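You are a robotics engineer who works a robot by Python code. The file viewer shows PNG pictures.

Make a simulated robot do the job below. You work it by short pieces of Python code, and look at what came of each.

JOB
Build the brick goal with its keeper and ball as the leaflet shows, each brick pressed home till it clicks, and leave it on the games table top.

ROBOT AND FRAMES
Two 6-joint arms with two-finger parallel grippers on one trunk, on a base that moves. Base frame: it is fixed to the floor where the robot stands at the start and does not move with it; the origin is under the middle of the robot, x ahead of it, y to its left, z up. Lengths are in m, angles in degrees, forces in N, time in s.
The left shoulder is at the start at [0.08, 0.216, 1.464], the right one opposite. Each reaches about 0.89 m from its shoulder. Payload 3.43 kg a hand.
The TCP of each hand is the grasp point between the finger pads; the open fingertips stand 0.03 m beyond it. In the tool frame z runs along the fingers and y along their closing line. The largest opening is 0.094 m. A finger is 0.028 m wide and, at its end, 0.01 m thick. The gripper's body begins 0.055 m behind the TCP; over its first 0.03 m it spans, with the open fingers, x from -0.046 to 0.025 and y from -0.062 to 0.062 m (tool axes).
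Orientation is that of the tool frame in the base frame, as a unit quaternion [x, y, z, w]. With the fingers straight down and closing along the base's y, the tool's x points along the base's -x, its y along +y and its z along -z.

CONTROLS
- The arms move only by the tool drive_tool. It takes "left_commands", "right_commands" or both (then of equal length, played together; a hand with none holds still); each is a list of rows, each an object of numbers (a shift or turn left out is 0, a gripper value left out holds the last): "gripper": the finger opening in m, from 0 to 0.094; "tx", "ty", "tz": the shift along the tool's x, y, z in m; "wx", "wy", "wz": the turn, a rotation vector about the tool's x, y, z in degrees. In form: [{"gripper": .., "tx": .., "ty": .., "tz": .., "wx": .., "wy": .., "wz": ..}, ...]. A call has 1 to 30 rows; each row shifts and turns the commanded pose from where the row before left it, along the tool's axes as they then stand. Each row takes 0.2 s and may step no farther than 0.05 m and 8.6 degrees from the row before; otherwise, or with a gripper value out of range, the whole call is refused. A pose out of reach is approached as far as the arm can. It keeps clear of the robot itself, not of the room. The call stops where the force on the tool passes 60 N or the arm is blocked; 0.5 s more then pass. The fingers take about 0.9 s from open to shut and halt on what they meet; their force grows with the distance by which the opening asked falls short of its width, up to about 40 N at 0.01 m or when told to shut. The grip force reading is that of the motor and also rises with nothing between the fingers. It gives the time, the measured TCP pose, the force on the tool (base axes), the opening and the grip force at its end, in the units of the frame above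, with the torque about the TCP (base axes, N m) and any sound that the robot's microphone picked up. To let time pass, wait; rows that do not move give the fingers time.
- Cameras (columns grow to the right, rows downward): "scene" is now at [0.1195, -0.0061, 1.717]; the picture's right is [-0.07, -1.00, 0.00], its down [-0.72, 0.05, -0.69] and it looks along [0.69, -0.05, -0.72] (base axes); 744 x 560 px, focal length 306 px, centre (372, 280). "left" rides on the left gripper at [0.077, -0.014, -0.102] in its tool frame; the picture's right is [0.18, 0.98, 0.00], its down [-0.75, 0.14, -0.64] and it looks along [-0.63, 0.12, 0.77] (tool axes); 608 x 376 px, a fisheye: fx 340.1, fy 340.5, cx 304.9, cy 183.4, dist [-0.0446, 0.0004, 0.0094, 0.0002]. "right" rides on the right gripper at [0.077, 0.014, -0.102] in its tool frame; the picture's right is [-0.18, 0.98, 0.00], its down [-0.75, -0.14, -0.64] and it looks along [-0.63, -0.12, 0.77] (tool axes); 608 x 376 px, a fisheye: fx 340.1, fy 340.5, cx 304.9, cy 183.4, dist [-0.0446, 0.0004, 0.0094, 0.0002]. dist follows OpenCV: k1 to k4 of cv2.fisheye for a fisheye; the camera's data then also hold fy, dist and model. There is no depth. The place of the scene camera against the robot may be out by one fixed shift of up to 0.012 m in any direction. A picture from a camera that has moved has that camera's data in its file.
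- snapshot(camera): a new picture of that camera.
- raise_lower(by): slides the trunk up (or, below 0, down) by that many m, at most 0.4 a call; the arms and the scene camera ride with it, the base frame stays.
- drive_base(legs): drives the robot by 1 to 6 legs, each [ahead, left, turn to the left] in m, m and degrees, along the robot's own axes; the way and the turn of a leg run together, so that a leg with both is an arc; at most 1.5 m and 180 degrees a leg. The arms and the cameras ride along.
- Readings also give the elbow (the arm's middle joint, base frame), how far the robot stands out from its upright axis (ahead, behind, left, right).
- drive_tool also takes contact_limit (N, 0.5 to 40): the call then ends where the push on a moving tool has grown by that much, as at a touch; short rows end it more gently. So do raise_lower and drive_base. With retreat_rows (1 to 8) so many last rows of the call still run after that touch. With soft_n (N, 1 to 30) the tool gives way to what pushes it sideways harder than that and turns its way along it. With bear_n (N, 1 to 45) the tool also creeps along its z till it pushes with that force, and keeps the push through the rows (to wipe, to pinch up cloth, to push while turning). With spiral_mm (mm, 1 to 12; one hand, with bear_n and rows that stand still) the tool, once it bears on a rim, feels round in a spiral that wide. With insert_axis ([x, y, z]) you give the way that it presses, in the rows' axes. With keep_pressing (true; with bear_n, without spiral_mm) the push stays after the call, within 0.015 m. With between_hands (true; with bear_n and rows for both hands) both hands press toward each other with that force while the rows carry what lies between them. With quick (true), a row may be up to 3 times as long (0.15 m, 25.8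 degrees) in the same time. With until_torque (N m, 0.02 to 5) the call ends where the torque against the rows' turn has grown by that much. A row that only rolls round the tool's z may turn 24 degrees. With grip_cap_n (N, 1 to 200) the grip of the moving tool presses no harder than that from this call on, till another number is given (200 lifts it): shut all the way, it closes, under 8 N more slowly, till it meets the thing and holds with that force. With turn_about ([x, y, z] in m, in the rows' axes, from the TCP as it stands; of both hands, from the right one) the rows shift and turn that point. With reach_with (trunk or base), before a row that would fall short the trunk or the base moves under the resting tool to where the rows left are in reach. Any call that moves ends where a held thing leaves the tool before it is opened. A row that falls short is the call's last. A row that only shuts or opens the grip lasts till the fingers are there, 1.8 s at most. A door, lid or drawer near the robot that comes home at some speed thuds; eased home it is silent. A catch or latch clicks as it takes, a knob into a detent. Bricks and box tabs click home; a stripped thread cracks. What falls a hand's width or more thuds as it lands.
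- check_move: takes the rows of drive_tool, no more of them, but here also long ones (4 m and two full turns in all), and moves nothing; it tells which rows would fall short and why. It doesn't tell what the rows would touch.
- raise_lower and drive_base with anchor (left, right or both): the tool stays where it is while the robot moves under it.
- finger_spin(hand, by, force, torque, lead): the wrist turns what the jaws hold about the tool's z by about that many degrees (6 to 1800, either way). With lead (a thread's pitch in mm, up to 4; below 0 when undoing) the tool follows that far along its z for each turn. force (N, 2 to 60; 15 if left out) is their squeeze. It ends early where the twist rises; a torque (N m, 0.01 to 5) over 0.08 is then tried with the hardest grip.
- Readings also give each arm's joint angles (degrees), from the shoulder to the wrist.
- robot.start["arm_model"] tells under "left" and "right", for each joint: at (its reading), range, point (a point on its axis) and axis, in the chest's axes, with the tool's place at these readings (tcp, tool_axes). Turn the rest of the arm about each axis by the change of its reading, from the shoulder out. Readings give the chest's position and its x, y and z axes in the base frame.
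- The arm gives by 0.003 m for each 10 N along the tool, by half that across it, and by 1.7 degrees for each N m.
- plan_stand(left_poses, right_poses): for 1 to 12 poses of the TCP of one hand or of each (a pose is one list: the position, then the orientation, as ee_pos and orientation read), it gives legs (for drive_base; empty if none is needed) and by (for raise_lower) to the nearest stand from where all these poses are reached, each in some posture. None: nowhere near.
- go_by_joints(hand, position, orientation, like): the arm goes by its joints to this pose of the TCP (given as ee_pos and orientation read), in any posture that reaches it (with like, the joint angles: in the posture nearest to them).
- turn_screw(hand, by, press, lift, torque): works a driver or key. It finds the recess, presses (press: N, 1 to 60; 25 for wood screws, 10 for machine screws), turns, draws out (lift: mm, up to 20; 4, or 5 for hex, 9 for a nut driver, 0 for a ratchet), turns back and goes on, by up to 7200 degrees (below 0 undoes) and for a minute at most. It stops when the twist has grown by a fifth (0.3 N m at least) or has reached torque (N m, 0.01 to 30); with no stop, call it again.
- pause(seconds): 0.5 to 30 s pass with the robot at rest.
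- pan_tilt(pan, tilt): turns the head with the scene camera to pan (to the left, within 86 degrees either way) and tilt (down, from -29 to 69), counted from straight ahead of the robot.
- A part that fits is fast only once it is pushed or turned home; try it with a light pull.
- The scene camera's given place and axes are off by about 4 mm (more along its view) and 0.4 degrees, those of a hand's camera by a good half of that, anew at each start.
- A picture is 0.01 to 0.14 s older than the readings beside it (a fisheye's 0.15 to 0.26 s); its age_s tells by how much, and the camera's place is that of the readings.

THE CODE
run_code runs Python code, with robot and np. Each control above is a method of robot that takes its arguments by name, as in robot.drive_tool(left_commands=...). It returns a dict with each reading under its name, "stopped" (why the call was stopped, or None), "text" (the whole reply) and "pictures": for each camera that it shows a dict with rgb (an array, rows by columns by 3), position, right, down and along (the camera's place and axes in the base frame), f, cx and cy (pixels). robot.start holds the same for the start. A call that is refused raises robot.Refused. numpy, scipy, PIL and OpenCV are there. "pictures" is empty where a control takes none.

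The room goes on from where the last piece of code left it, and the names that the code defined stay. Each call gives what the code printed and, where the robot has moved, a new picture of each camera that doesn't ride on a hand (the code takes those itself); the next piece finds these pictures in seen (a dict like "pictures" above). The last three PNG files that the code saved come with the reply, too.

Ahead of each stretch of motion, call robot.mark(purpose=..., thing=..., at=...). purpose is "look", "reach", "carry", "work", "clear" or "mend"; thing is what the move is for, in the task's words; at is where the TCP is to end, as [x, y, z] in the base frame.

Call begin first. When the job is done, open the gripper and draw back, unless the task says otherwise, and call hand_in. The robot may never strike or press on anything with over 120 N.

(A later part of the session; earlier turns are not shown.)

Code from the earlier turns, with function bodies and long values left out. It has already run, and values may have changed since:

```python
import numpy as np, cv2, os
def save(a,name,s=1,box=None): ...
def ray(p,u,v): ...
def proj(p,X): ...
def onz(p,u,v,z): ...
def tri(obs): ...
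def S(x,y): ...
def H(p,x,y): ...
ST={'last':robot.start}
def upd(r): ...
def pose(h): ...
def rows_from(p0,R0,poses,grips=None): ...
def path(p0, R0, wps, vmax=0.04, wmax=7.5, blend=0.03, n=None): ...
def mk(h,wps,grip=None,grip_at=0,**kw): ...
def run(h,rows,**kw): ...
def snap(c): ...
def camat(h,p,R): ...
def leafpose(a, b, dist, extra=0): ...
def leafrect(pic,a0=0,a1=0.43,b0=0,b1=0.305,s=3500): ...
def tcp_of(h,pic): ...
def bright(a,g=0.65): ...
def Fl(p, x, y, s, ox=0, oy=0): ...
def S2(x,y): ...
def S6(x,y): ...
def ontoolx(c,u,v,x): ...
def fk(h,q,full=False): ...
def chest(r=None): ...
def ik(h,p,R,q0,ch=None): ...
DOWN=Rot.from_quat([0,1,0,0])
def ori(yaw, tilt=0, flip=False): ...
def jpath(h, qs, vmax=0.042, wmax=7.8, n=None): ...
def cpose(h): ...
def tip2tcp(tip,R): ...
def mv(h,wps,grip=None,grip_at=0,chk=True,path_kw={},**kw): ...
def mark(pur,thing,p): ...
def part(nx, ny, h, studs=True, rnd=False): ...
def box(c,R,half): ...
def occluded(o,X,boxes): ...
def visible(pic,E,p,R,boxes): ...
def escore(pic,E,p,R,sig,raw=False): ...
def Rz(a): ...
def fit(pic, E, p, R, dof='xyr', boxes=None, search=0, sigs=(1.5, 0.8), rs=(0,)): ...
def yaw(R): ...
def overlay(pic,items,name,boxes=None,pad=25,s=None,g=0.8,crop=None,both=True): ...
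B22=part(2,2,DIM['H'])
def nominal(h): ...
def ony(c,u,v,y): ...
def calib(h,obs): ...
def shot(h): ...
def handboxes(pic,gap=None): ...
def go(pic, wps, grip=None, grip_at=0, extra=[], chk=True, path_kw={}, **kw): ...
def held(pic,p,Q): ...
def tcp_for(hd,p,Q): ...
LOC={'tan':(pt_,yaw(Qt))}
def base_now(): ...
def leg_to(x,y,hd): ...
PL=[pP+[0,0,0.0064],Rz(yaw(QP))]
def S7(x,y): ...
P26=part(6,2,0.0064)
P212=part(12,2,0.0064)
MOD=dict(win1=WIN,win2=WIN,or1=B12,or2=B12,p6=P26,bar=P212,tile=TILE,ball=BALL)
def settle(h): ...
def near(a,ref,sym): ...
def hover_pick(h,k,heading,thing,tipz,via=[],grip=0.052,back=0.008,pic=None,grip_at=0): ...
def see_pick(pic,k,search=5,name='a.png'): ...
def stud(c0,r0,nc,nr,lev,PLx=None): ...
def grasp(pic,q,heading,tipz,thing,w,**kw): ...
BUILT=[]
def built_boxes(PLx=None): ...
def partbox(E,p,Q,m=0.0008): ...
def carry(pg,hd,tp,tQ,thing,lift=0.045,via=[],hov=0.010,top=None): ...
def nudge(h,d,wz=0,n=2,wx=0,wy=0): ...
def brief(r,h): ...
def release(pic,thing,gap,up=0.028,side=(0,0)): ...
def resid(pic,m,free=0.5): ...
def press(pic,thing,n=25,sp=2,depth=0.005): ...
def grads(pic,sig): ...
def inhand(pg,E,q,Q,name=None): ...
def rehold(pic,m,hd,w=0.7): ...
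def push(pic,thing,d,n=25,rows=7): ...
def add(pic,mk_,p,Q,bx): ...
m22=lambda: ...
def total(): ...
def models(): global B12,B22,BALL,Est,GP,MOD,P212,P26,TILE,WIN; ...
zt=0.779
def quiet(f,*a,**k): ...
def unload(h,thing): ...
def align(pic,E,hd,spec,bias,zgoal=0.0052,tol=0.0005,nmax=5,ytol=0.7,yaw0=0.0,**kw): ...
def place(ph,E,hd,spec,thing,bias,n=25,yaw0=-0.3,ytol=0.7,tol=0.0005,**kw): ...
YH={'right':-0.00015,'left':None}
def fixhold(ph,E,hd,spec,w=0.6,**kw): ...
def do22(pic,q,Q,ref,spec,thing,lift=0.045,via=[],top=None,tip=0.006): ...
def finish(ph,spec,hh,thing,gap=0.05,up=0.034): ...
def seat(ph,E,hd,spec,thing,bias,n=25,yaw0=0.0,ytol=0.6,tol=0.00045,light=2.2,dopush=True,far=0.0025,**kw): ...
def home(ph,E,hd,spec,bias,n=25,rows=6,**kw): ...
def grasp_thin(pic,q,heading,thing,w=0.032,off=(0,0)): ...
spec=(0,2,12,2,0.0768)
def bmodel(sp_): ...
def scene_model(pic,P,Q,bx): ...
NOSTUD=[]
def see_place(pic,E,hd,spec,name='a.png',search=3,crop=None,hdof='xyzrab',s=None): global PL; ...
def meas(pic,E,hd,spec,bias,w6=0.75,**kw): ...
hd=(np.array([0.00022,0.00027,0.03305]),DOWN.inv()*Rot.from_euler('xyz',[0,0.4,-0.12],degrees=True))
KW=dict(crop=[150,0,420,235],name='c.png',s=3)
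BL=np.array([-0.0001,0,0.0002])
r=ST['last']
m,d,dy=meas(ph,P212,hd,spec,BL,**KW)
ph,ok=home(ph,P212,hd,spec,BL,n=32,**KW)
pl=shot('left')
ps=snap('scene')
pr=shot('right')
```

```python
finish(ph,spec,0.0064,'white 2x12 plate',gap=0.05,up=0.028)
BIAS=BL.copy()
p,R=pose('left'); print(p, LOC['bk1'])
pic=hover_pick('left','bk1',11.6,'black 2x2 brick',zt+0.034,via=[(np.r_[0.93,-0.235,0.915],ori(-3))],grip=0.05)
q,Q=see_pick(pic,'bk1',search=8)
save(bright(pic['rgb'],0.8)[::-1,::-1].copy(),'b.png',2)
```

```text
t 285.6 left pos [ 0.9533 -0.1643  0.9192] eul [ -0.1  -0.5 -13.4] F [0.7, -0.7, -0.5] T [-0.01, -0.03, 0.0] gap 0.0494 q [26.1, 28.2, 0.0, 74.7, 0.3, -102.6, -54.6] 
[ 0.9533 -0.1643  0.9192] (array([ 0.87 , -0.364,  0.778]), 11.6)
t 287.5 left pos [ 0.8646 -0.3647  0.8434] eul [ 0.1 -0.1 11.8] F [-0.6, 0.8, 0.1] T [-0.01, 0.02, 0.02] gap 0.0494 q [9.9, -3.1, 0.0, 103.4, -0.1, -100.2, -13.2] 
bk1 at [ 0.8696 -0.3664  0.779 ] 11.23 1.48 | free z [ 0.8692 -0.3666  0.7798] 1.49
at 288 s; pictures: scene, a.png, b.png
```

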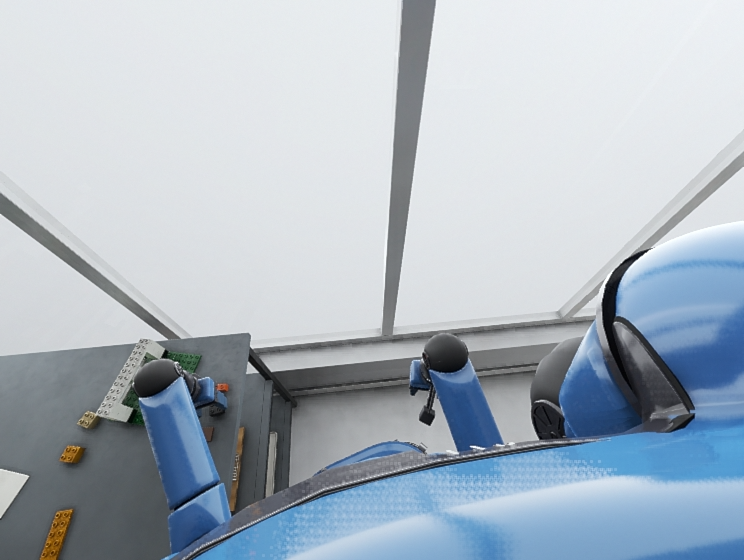

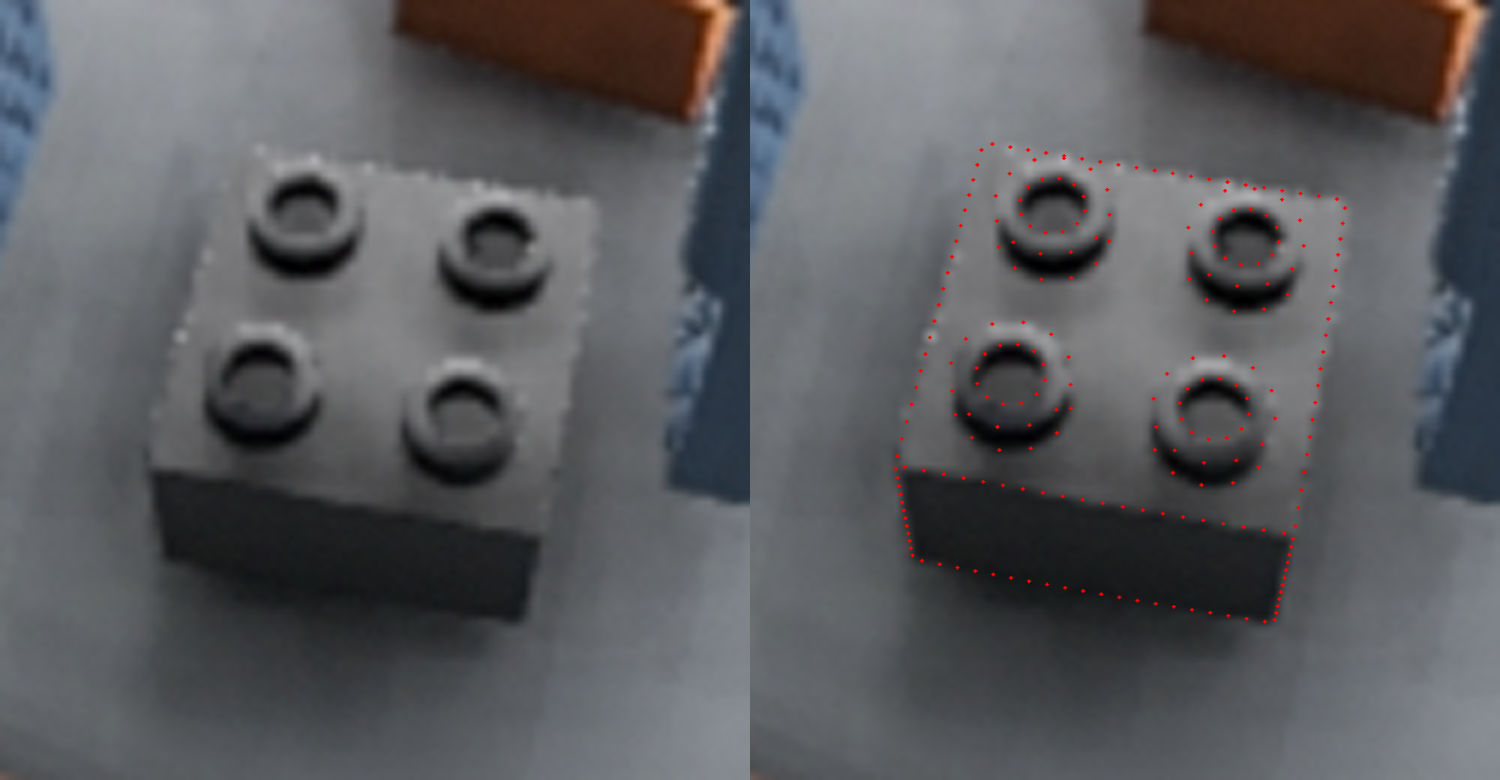

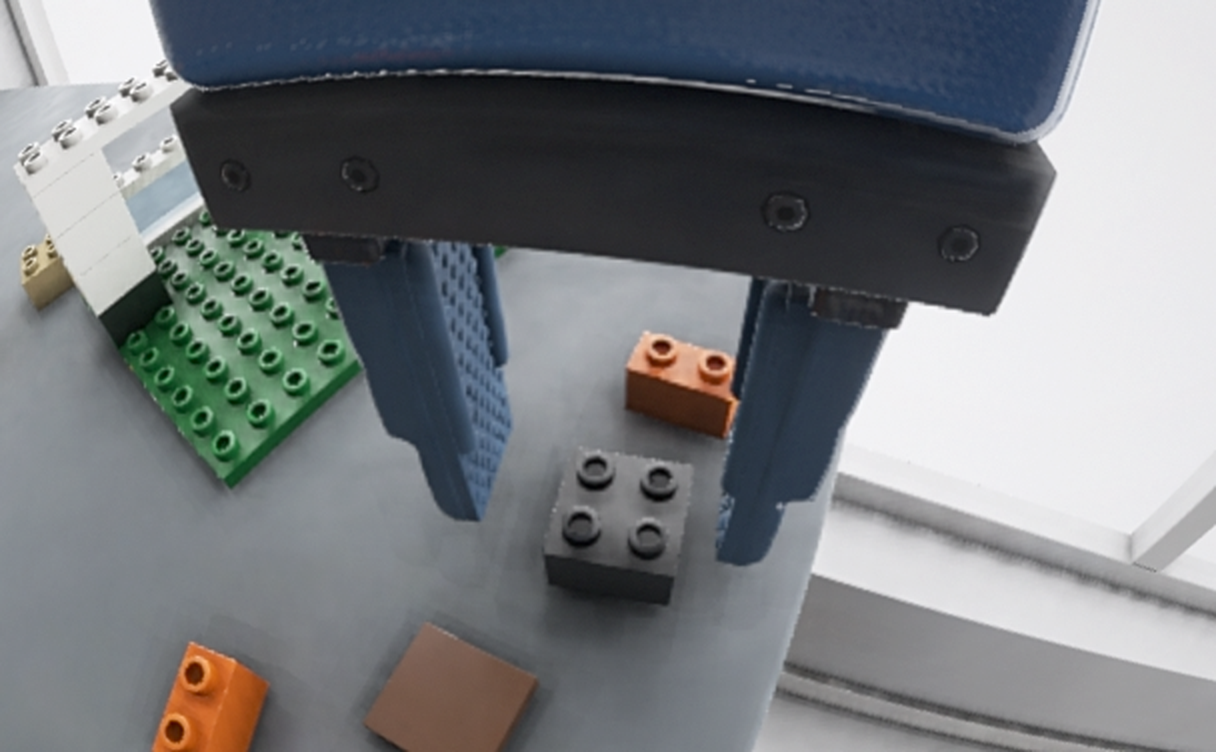

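```python
print(MOD.keys())
for k,rs in (('or1',range(-30,31,5)),('or2',range(-10,11,5)),('tile',range(-10,11,5))):
    try:
        E=MOD[k]; q_,a_=LOC[k]
        qq,QQ,s_=fit(pic,E,np.r_[q_[:2],zt],Rz(a_),'xyr',handboxes(pic),search=8,rs=tuple(rs)); print(k,q_,a_,'->',qq,yaw(QQ),s_)
    except Exception as e: print(k,e)
thing='black 2x2 brick'; spec=(5,5,2,2,0.0)
hdg=near(yaw(Q),11,90); Q=Rz(hdg)
pg=grasp(pic,q,hdg,zt+0.009,thing,0.032); hd=inhand(pg,B22,q,Q)
ph=carry(pg,hd,stud(*spec),PL[1]*Rz(90),thing,lift=0.035,hov=0.010)
hd=fixhold(ph,B22,hd,spec,search=5)
save(bright(ph['rgb'],0.8)[::-1,::-1].copy(),'b.png',2)
```

```text
dict_keys(['win1', 'win2', 'or1', 'or2', 'p6', 'bar', 'tile', 'ball'])
or1 [ 0.921 -0.368  0.778] 90 -> [ 0.92   -0.3667  0.779 ] 89.66620682037286 2.21424748302092
or2 [ 0.7767 -0.2922  0.778 ] 6.947253207112924 -> [ 0.7744 -0.2954  0.779 ] 13.369324779360097 2.0233577099081983
tile [ 0.812 -0.344  0.778] -3 -> [ 0.8106 -0.347   0.779 ] -2.477589707416384 1.2378615318574238
t 289.3 left pos [ 0.8696 -0.3658  0.8183] eul [ 0.3  0.2 11.3] F [-0.4, 0.2, -0.4] T [0.0, 0.0, 0.0] gap 0.0303 q [9.4, -2.4, 0.0, 98.2, -0.1, -95.9, -13.2] 
  mean F [-0.2, 0.01, 0.21]
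in hand [ 0.393   0.3086 40.115 ] [-0.0926  0.0373 -0.2868] 1.31 bottom z 0.7785
t 292.2 left pos [ 0.9441 -0.21    0.8357] eul [-0.1  0.2 76.1] F [0.0, 0.2, 1.0] T [0.01, 0.01, 0.03] gap 0.0303 q [22.7, 21.6, 0.0, 70.1, 0.2, -91.8, 38.5] 
plate [ 0.9471 -0.1938  0.784 ] -13.54 1.755 n 1925 | 6dof [ -0.0178  -0.3328 -13.6512] 1.709 dt [-0.0812 -0.0109  0.0086]
held (tool,mm) [ 0.393   0.3086 40.115 ] -> free [ 0.4759 -0.3411 40.4619] rot vs tool [-1.465   0.3513 -0.3289] 0.81
target-held (tool,mm) [-1.6157  1.2718 11.7374] free [-1.6986  1.9214 11.3904] rel rot [  0.4774   1.1173 -89.4896]
at 292 s; pictures: scene, a.png, b.png
```

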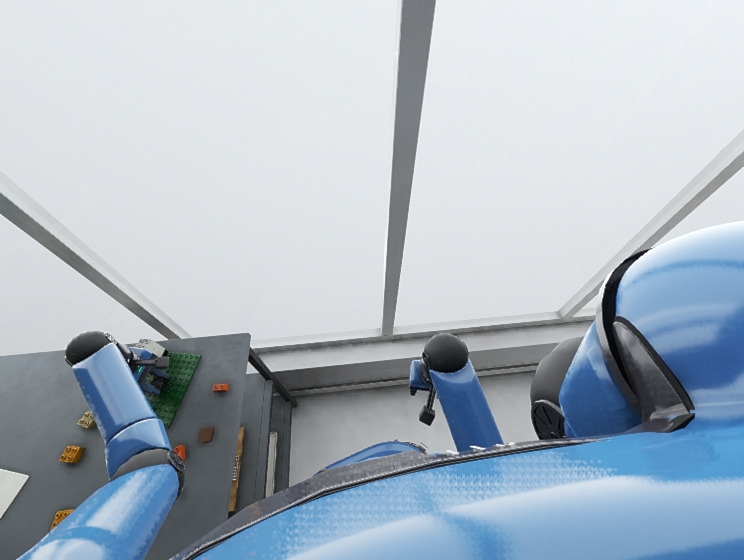

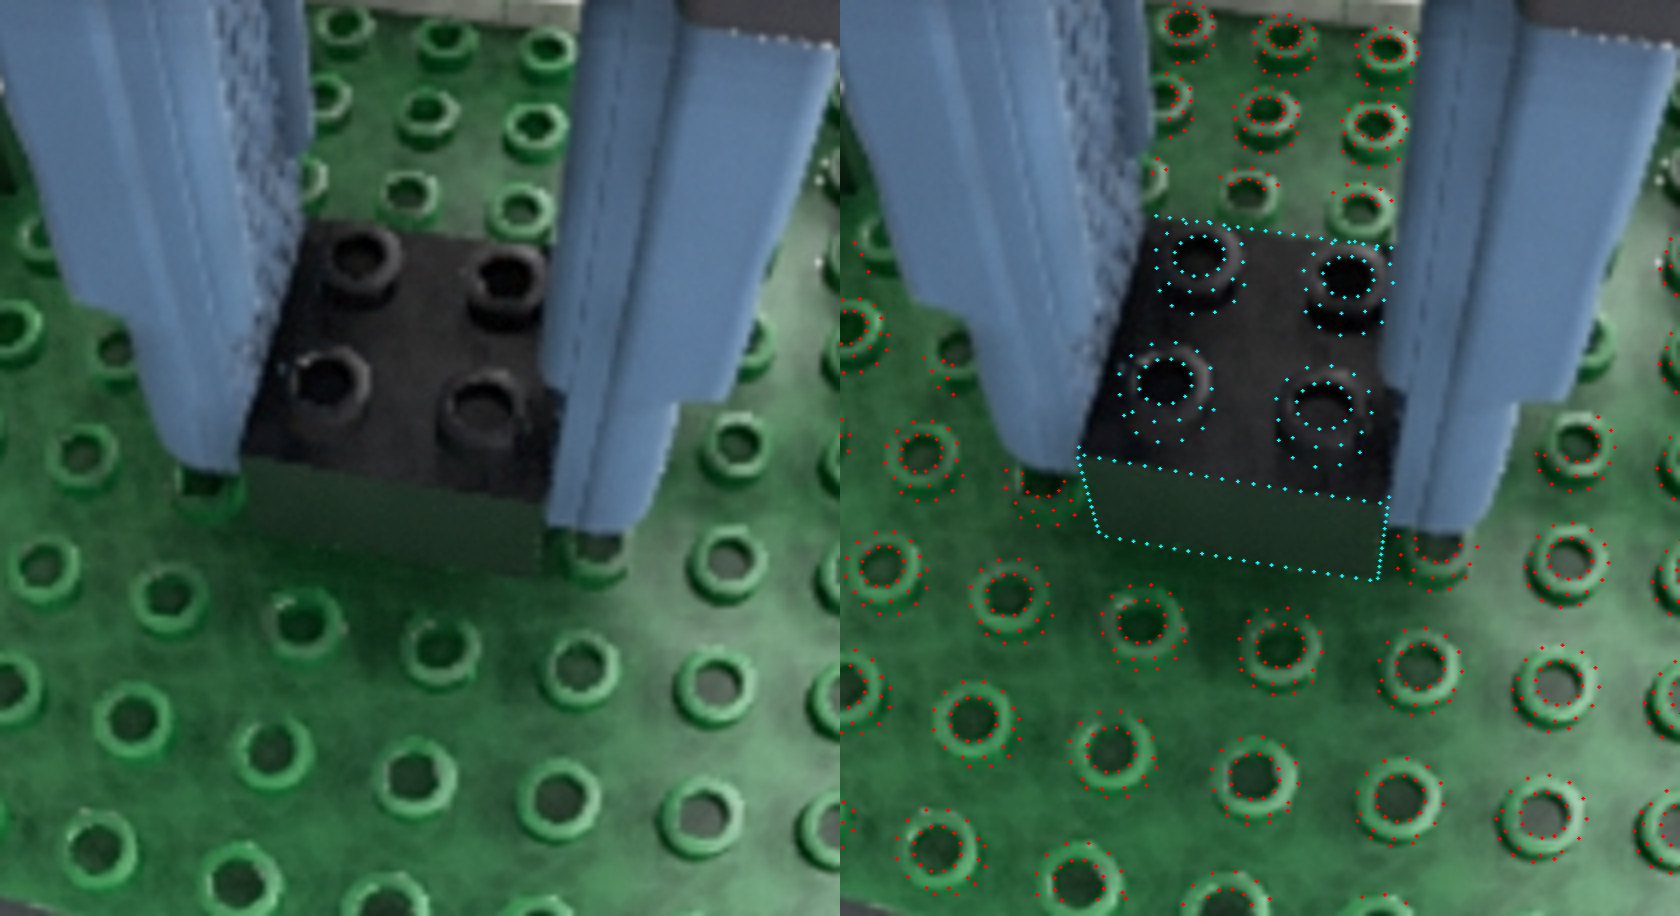

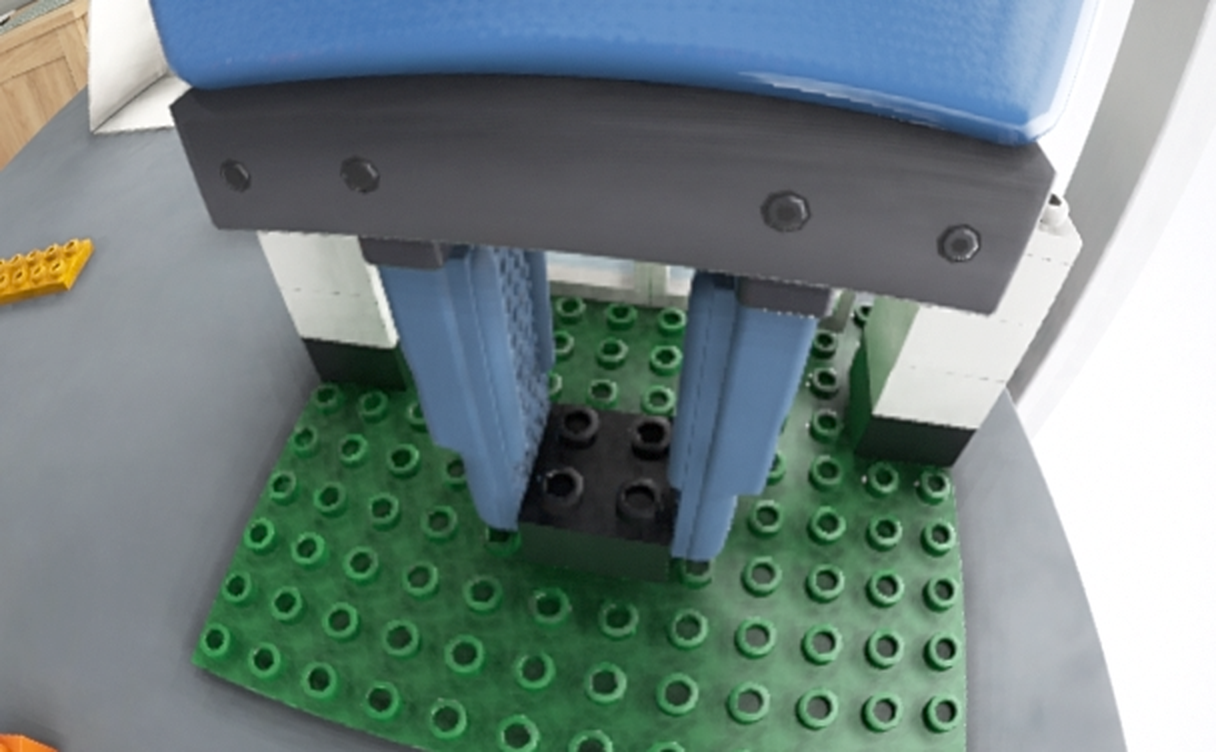

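```python
print(hd[0]*1e3, YH)
YH['left']=0.00027; hd[0][1]=0.00027
ph,ok=seat(ph,B22,hd,spec,thing,BL)
print(ok)
```

```text
[ 0.4428 -0.0812 40.3231] {'right': -0.00015, 'left': None}
  resid mm [-1.57  1.29 11.33] yaw 0.18 | free-held [-0.01 -0.6   0.17] [-1.45  0.29 -0.34] plate [ 0.947  -0.1938  0.784 ] [ -0.02  -0.33 -13.65]
  resid mm [-0.59  0.45  5.35] yaw -0.19 | free-held [ 0.01 -0.35  0.23] [-0.79  0.4   0.03] plate [ 0.9471 -0.1941  0.7844] [ -0.06  -0.29 -13.48]
  resid mm [-0.73  0.76  4.71] yaw -0.2 | free-held [ 0.06 -0.14  0.18] [-0.24  0.47  0.24] plate [ 0.9457 -0.1936  0.7838] [ -0.05  -0.21 -13.46]
  resid mm [-0.14 -0.16  3.91] yaw -0.1 | free-held [0.02 0.14 0.13] [0.48 0.32 0.54] plate [ 0.9462 -0.1938  0.7845] [ -0.12  -0.35 -13.36]
t 297.1 left pos [ 0.9425 -0.2089  0.8244] eul [-0.3  0.1 76.7] F [-2.8, -2.5, 24.4] T [-0.1, 0.17, -0.03] gap 0.0303 q [23.0, 22.3, 0.0, 66.5, 0.2, -88.9, 38.6] 
  + heard click
  mean F [-1.25, -1.71, 17.98]
  resid mm [-0.13 -0.1   0.46] yaw -0.11 | free-held [-0.14 -0.08  0.51] [-0.39  0.55  0.04] plate [ 0.9462 -0.1938  0.7853] [ -0.09  -0.37 -13.42]
CLICK
True
at 297 s; pictures: scene, a.png
```

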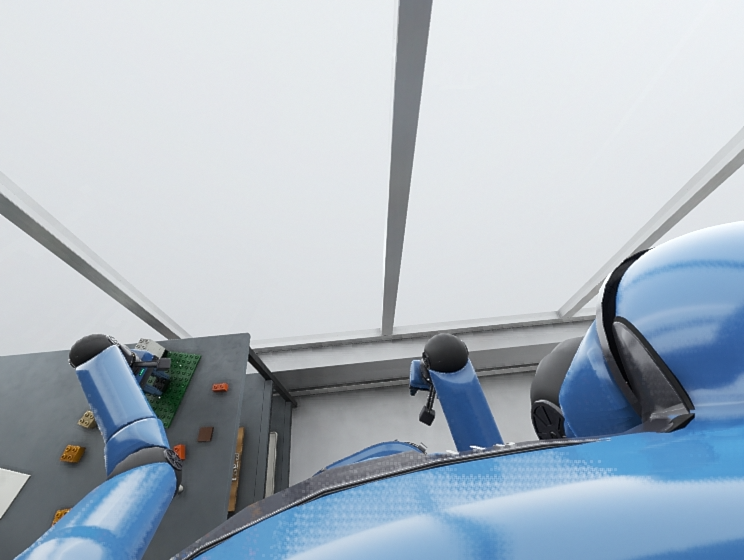

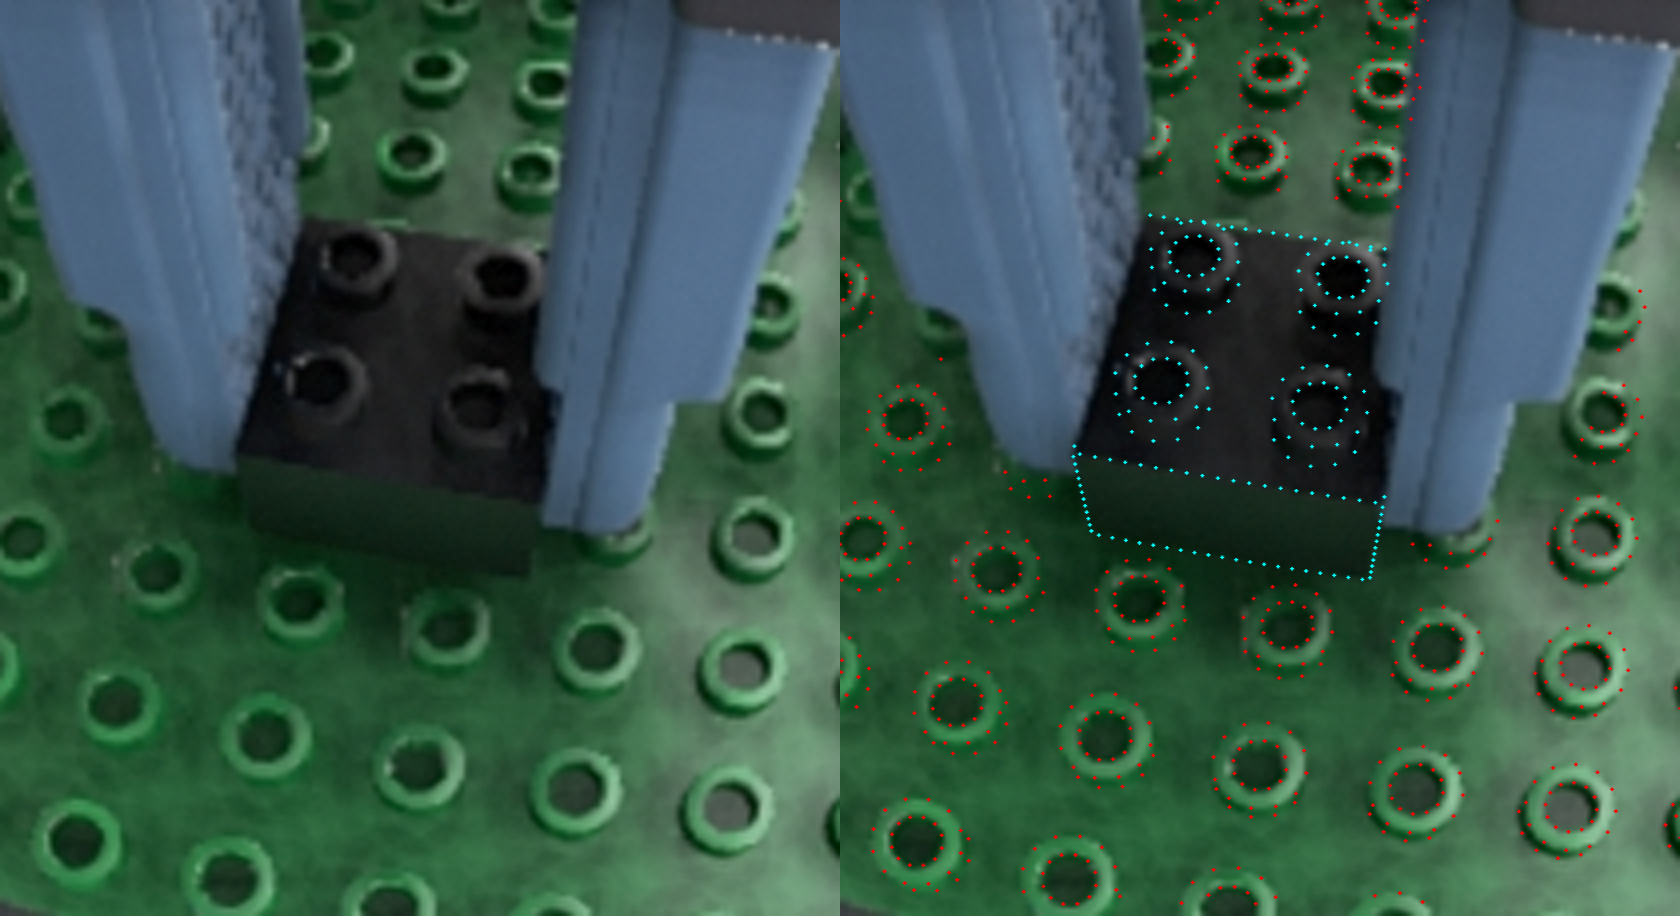

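```python
finish(ph,spec,0.0192,thing,gap=0.05,up=0.03)
print(LOC['yel'])
thing='yellow 2x2 brick'
pic=hover_pick('left','yel',78,thing,zt+0.034,via=[(np.r_[0.925,-0.212,0.925],ori(77)),(np.r_[0.815,-0.085,0.925],ori(78))],grip=0.05)
q,Q=see_pick(pic,'yel',search=8)
save(bright(pic['rgb'],0.8)[::-1,::-1].copy(),'b.png',2)
```

```text
t 299.4 left pos [ 0.944  -0.2073  0.8538] eul [-0.   0.2 76.6] F [-0.9, 0.5, 0.2] T [0.02, 0.02, 0.0] gap 0.0503 q [22.9, 21.7, 0.0, 73.2, 0.1, -95.0, 38.7] 
(array([ 0.8  , -0.04 ,  0.777]), 78)
t 301.9 left pos [ 0.796  -0.0456  0.8419] eul [-0.1  0.2 77.9] F [0.0, -0.1, -0.1] T [0.0, 0.0, -0.04] gap 0.0503 q [47.9, 27.9, 0.0, 61.3, 0.3, -89.4, 15.0] 
yel at [ 0.8038 -0.0404  0.779 ] 77.98 1.9 | free z [ 0.8039 -0.04    0.7782] 1.91
at 302 s; pictures: scene, a.png, b.png
```

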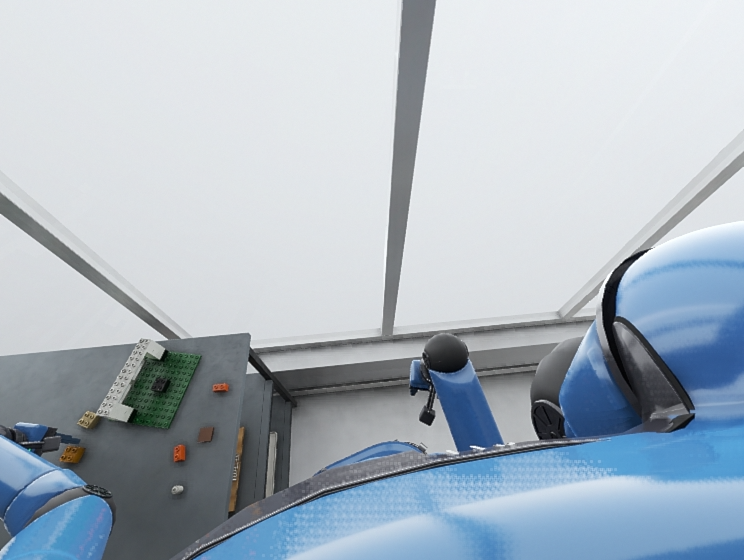

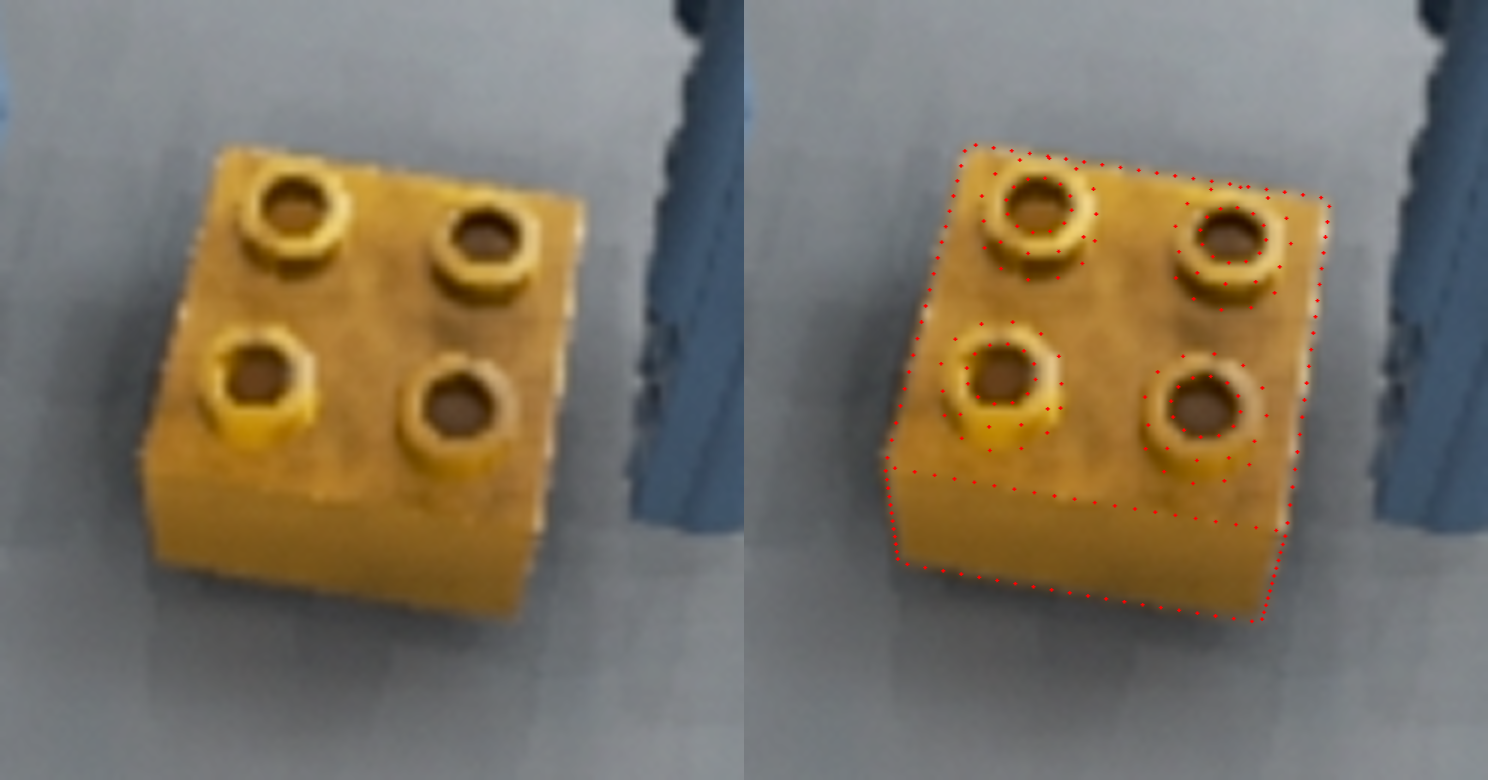

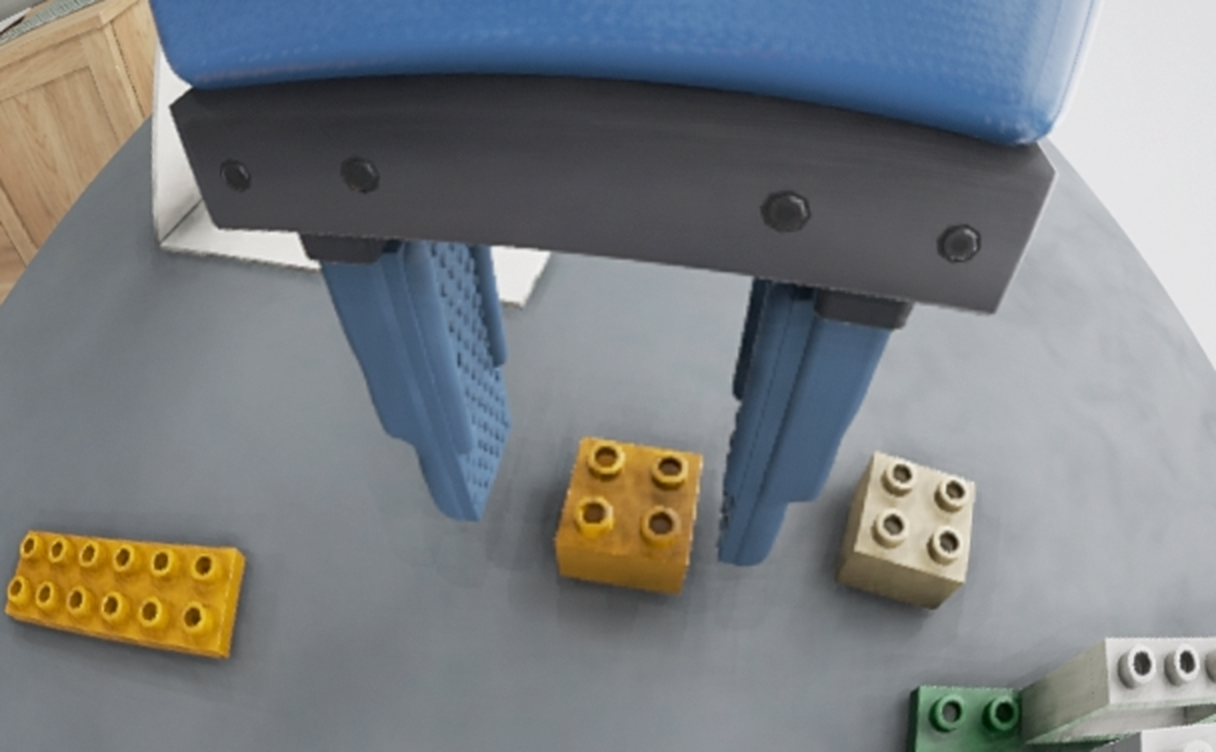

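```python
for k,rs in (('p6',range(-10,11,5)),('tan',range(-10,11,5))):
    E=MOD.get(k,B22); q_,a_=LOC[k]
    qq,QQ,s_=fit(pic,E,np.r_[q_[:2],zt],Rz(a_),'xyr',handboxes(pic),search=8,rs=tuple(rs)); print(k,q_,a_,'->',qq,yaw(QQ),s_); LOC[k]=(qq,yaw(QQ))
spec=(5,5,2,2,0.0192)
hdg=near(yaw(Q),77,90); Q=Rz(hdg)
pg=grasp(pic,q,hdg,zt+0.007,thing,0.032); hd=inhand(pg,B22,q,Q); hd[0][1]=YH['left']
def plpt(u,v,z): return np.r_[(PL[0]+PL[1].apply([u,v,0]))[:2],z]
ph=carry(pg,hd,stud(*spec),PL[1]*Rz(90),thing,lift=0.05,hov=0.010,via=[(np.r_[0.815,-0.075,0.93],ori(77)),(plpt(-0.045,-0.028,0.932),ori(77))],top=0.875)
hd=fixhold(ph,B22,hd,spec,search=4)
ph,ok=seat(ph,B22,hd,spec,thing,BL)
print(ok)
```

```text
p6 [ 0.6456 -0.0651  0.778 ] 0.9267745213114634 -> [ 0.6476 -0.0683  0.779 ] 1.751038586668175 1.8964993376243506
tan [ 0.8767 -0.0478  0.7774] 65.42520328308267 -> [ 0.8781 -0.0501  0.779 ] 66.09803911116781 2.240042973421163
t 304.2 left pos [ 0.8031 -0.0411  0.8171] eul [ 0.2  0.  77.8] F [-0.3, 0.0, 0.4] T [0.03, 0.06, 0.0] gap 0.0302 q [47.2, 30.5, 0.0, 52.2, -0.3, -82.8, 15.7] 
  mean F [0.03, 0.09, 0.26]
in hand [ 0.2934  0.1952 38.222 ] [-0.291   0.1049  0.3872] 1.64 bottom z 0.7784
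t 306.9 left pos [ 0.9429 -0.2078  0.8519] eul [-0.2 -0.  76.6] F [-0.3, 0.6, -0.2] T [-0.02, -0.03, -0.04] gap 0.0302 q [23.1, 21.5, 0.0, 73.3, 0.1, -94.6, 38.5] 
plate [ 0.9468 -0.1939  0.7846] -13.32 1.676 n 2073 | 6dof [ -0.0049  -0.4004 -13.4566] 1.634 dt [-0.2061  0.0053  0.0629]
held (tool,mm) [ 0.2934  0.27   38.222 ] -> free [ 0.4924  0.1388 37.7547] rot vs tool [-0.3479 -0.0983  0.2781] 1.791
target-held (tool,mm) [ 2.1027 -0.5314 11.1919] free [ 1.9038 -0.4002 11.6592] rel rot [ -0.1763   0.0869 -90.333 ]
  resid mm [ 2.08 -0.58 11.27] yaw -0.06 | free-held [ 0.08 -0.14 -0.18] [-0.37 -0.08  0.28] plate [ 0.9467 -0.1939  0.7847] [ -0.01  -0.42 -13.46]
  resid mm [-0.64 -0.9   6.37] yaw -0.08 | free-held [ 0.05 -0.08 -0.09] [-0.21 -0.02  0.3 ] plate [ 0.9474 -0.1933  0.7836] [ -0.07  -0.4  -13.47]
  resid mm [-0.02 -0.21  3.94] yaw -0.07 | free-held [ 0.05 -0.11 -0.08] [-0.22 -0.03  0.28] plate [ 0.9463 -0.1946  0.7846] [ -0.02  -0.44 -13.48]
t 310.2 left pos [ 0.9424 -0.2099  0.8415] eul [-0.1 -0.1 76.6] F [-4.1, -1.8, 23.8] T [-0.24, 0.36, -0.02] gap 0.0302 q [22.9, 22.1, 0.0, 70.0, 0.0, -92.3, 38.7] 
  + heard click
  mean F [-2.77, -0.95, 17.76]
  resid mm [-0.03 -0.18  0.53] yaw -0.07 | free-held [ 0.01 -0.02 -0.04] [0.03 0.02 0.28] plate [ 0.9471 -0.1932  0.7832] [ -0.1   -0.34 -13.52]
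CLICK
True
at 310 s; pictures: scene, a.png
```

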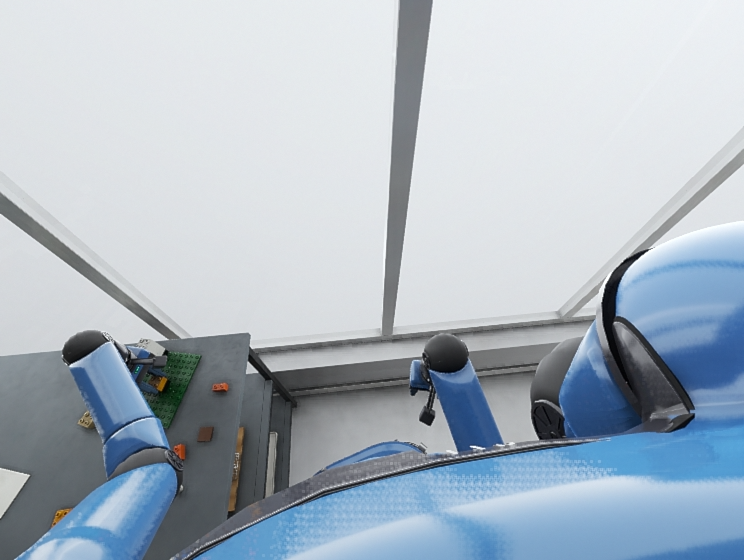

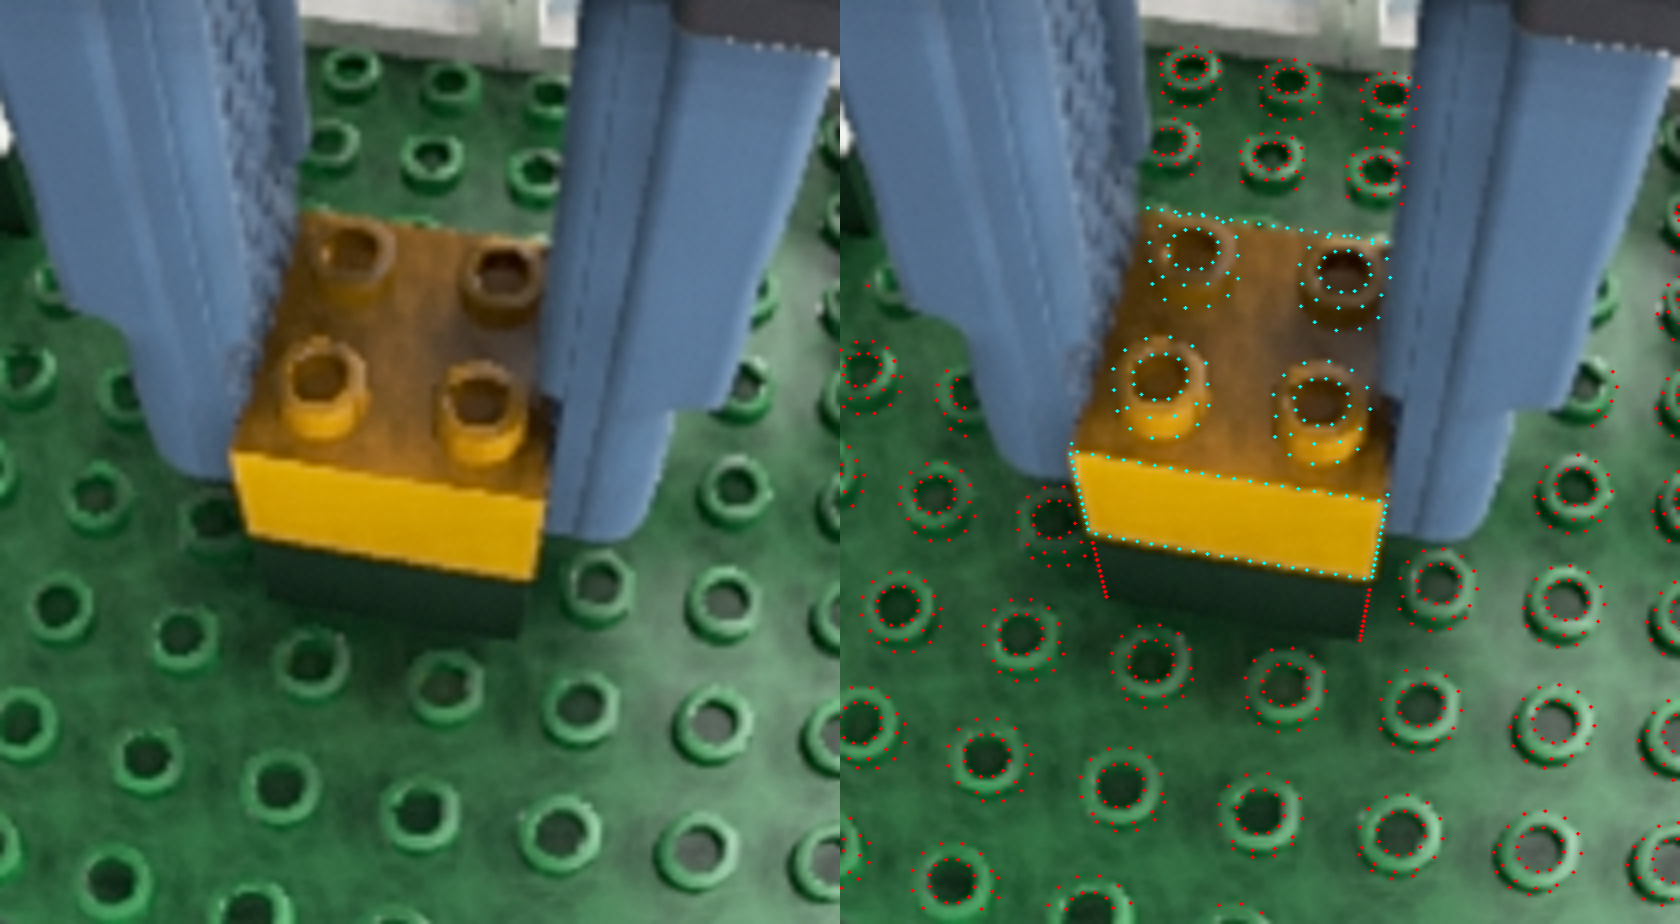

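```python
finish(ph,spec,0.0192,thing,gap=0.05,up=0.028)
thing='yellow 2x6 plate'
pic=hover_pick('left','p6',1.75,thing,zt+0.024,via=[(plpt(-0.10,-0.052,0.872),ori(55))],grip=0.05)
q,Q=see_pick(pic,'p6',search=6)
save(bright(pic['rgb'],0.8)[::-1,::-1].copy(),'b.png',2)
```

```text
t 312.5 left pos [ 0.9441 -0.2085  0.8696] eul [-0.1 -0.1 76.6] F [0.0, 0.1, 0.4] T [-0.02, -0.03, 0.0] gap 0.0504 q [22.9, 21.7, 0.0, 76.0, 0.0, -97.7, 38.7] 
t 315.3 left pos [ 0.6414 -0.0687  0.8318] eul [-0.1 -0.3  1.6] F [0.3, -0.7, -0.2] T [-0.04, 0.02, -0.01] gap 0.0504 q [64.6, 14.8, 0.0, 79.4, 0.3, -94.3, -77.9] 
p6 at [ 0.6441 -0.0696  0.779 ] 1.62 2.3 | free z [ 0.6444 -0.0696  0.7785] 2.31
at 315 s; pictures: scene, a.png, b.png
```

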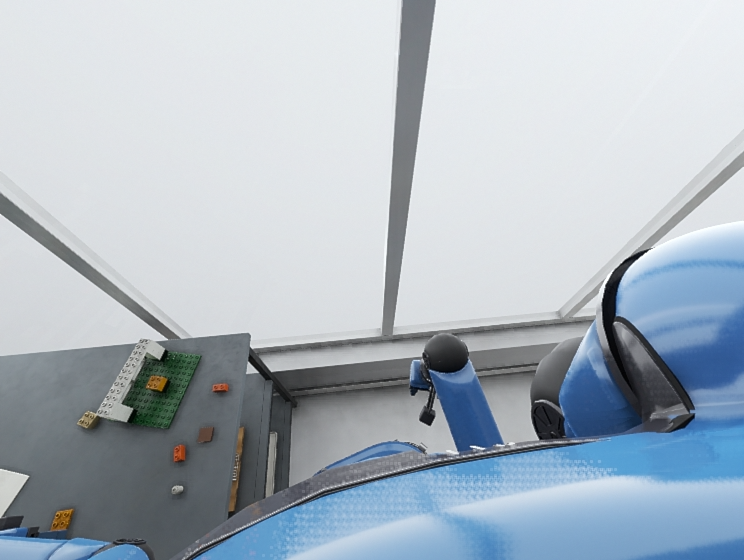

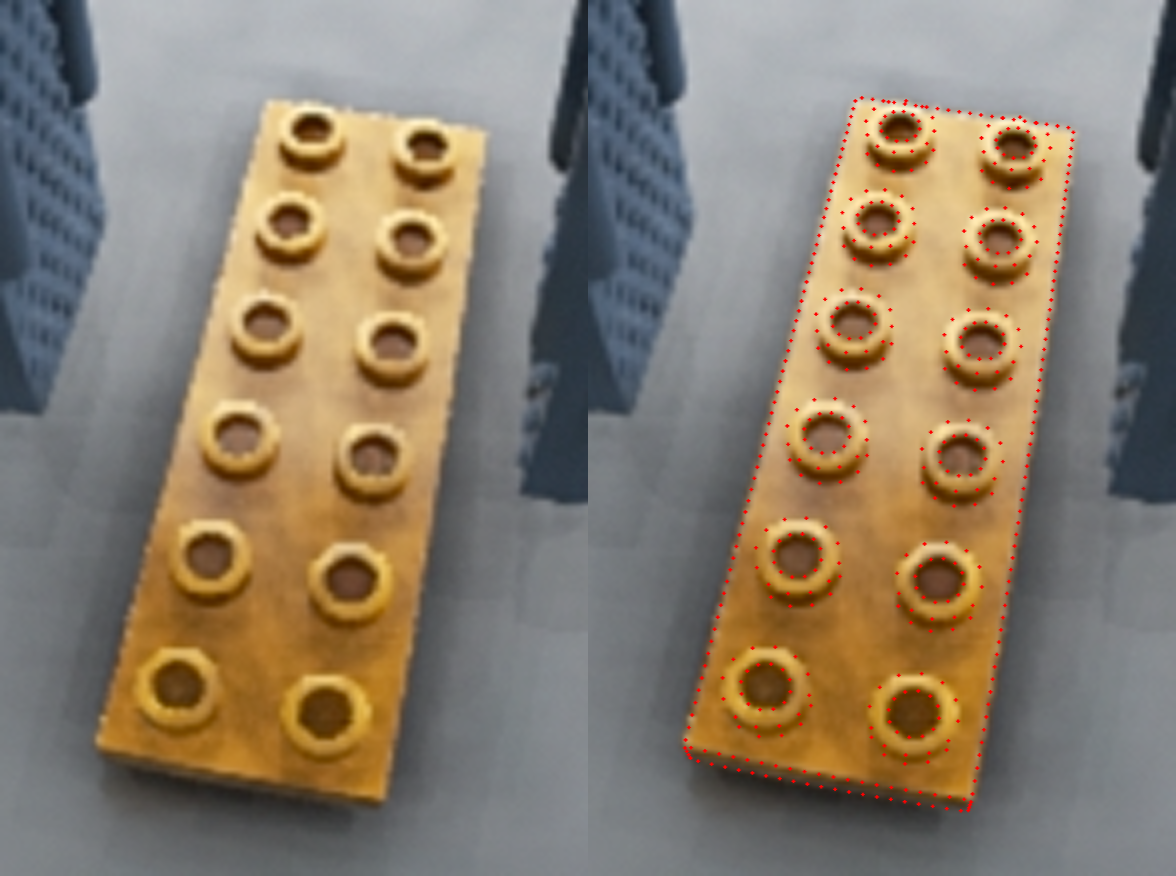

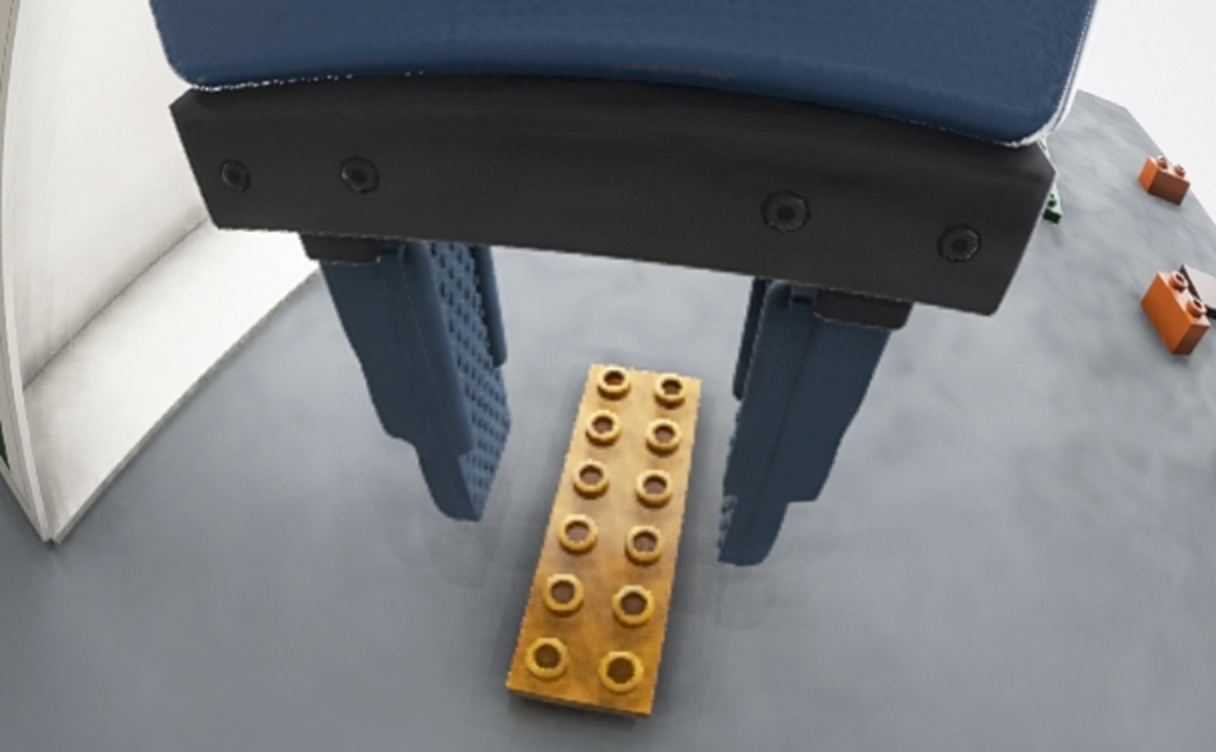

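```python
spec=(3,5,6,2,0.0384)
hdg=near(yaw(Q),0,180); Q=Rz(hdg)
pg=grasp_thin(pic,q,hdg,thing); hd=inhand(pg,P26,q,Q,name='c.png'); hd[0][1]=YH['left']
hy=yaw(PL[1]); tp=stud(*spec)+PL[1].apply([0,-0.002,0])
P,R=tcp_for(hd,tp,PL[1]); R=ori(hy); P=tp-R.apply(hd[0]); print(P, hd[0], (DOWN*hd[1]).as_euler('xyz',degrees=True))
mark('carry',thing,P); p0=pg['tcp']
go(pg,[(p0+[0.003,-0.002,0.03],pg['R']),(plpt(-0.15,-0.033,P[2]+0.022),R),(plpt(-0.012,-0.031,P[2]+0.019),R),(P+[0,0,0.0095],R)],path_kw=dict(blend=0.015,vmax=0.036),extra=[{}])
ph=settle('left')
hd=fixhold(ph,P26,hd,spec,search=4)
save(bright(ph['rgb'],0.8)[::-1,::-1].copy(),'b.png',2)
```

```text
t 316.2 left pos [ 0.6433 -0.0704  0.8172] eul [-0.1  0.2  1.8] F [0.3, 0.2, 0.1] T [-0.03, -0.02, 0.0] gap 0.0504 q [64.0, 14.5, 0.0, 77.0, -0.2, -91.6, -77.3] 
t 318.4 left pos [ 0.6419 -0.0722  0.8102] eul [0.  0.2 1.8] F [0.2, -0.6, 0.5] T [-0.04, -0.04, -0.01] gap 0.0309 q [64.0, 14.3, 0.0, 76.1, -0.2, -90.5, -77.3] 
  + a touch in row 4; it went on from row 5 
in hand [-1.9782  0.3478 32.3381] [ 0.0899 -0.196  -0.0486] 2.06 bottom z 0.7782
[ 0.941  -0.2105  0.854 ] [-0.002   0.0003  0.0323] [0. 0. 0.]
t 321.4 left pos [ 0.9404 -0.2099  0.8627] eul [  0.1   0.2 -13.2] F [0.6, -0.5, 0.0] T [0.03, 0.0, -0.01] gap 0.0308 q [22.9, 21.0, 0.0, 75.5, -0.2, -96.6, -51.1] 
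plate [ 0.946  -0.1948  0.7855] -13.45 2.108 n 1690 | 6dof [ -0.3842   0.0063 -13.5404] 2.092 dt [ 0.1348  0.0901 -0.2577]
held (tool,mm) [-1.9782  0.27   32.3381] -> free [-1.7615  0.321  32.018 ] rot vs tool [-0.2908  0.1018  0.0022] 1.869
target-held (tool,mm) [-0.6703 -0.2955  5.7799] free [-0.887  -0.3464  6.1   ] rel rot [-0.1273 -0.2195 -0.3977]
at 321 s; pictures: scene, c.png, a.png, b.png
```

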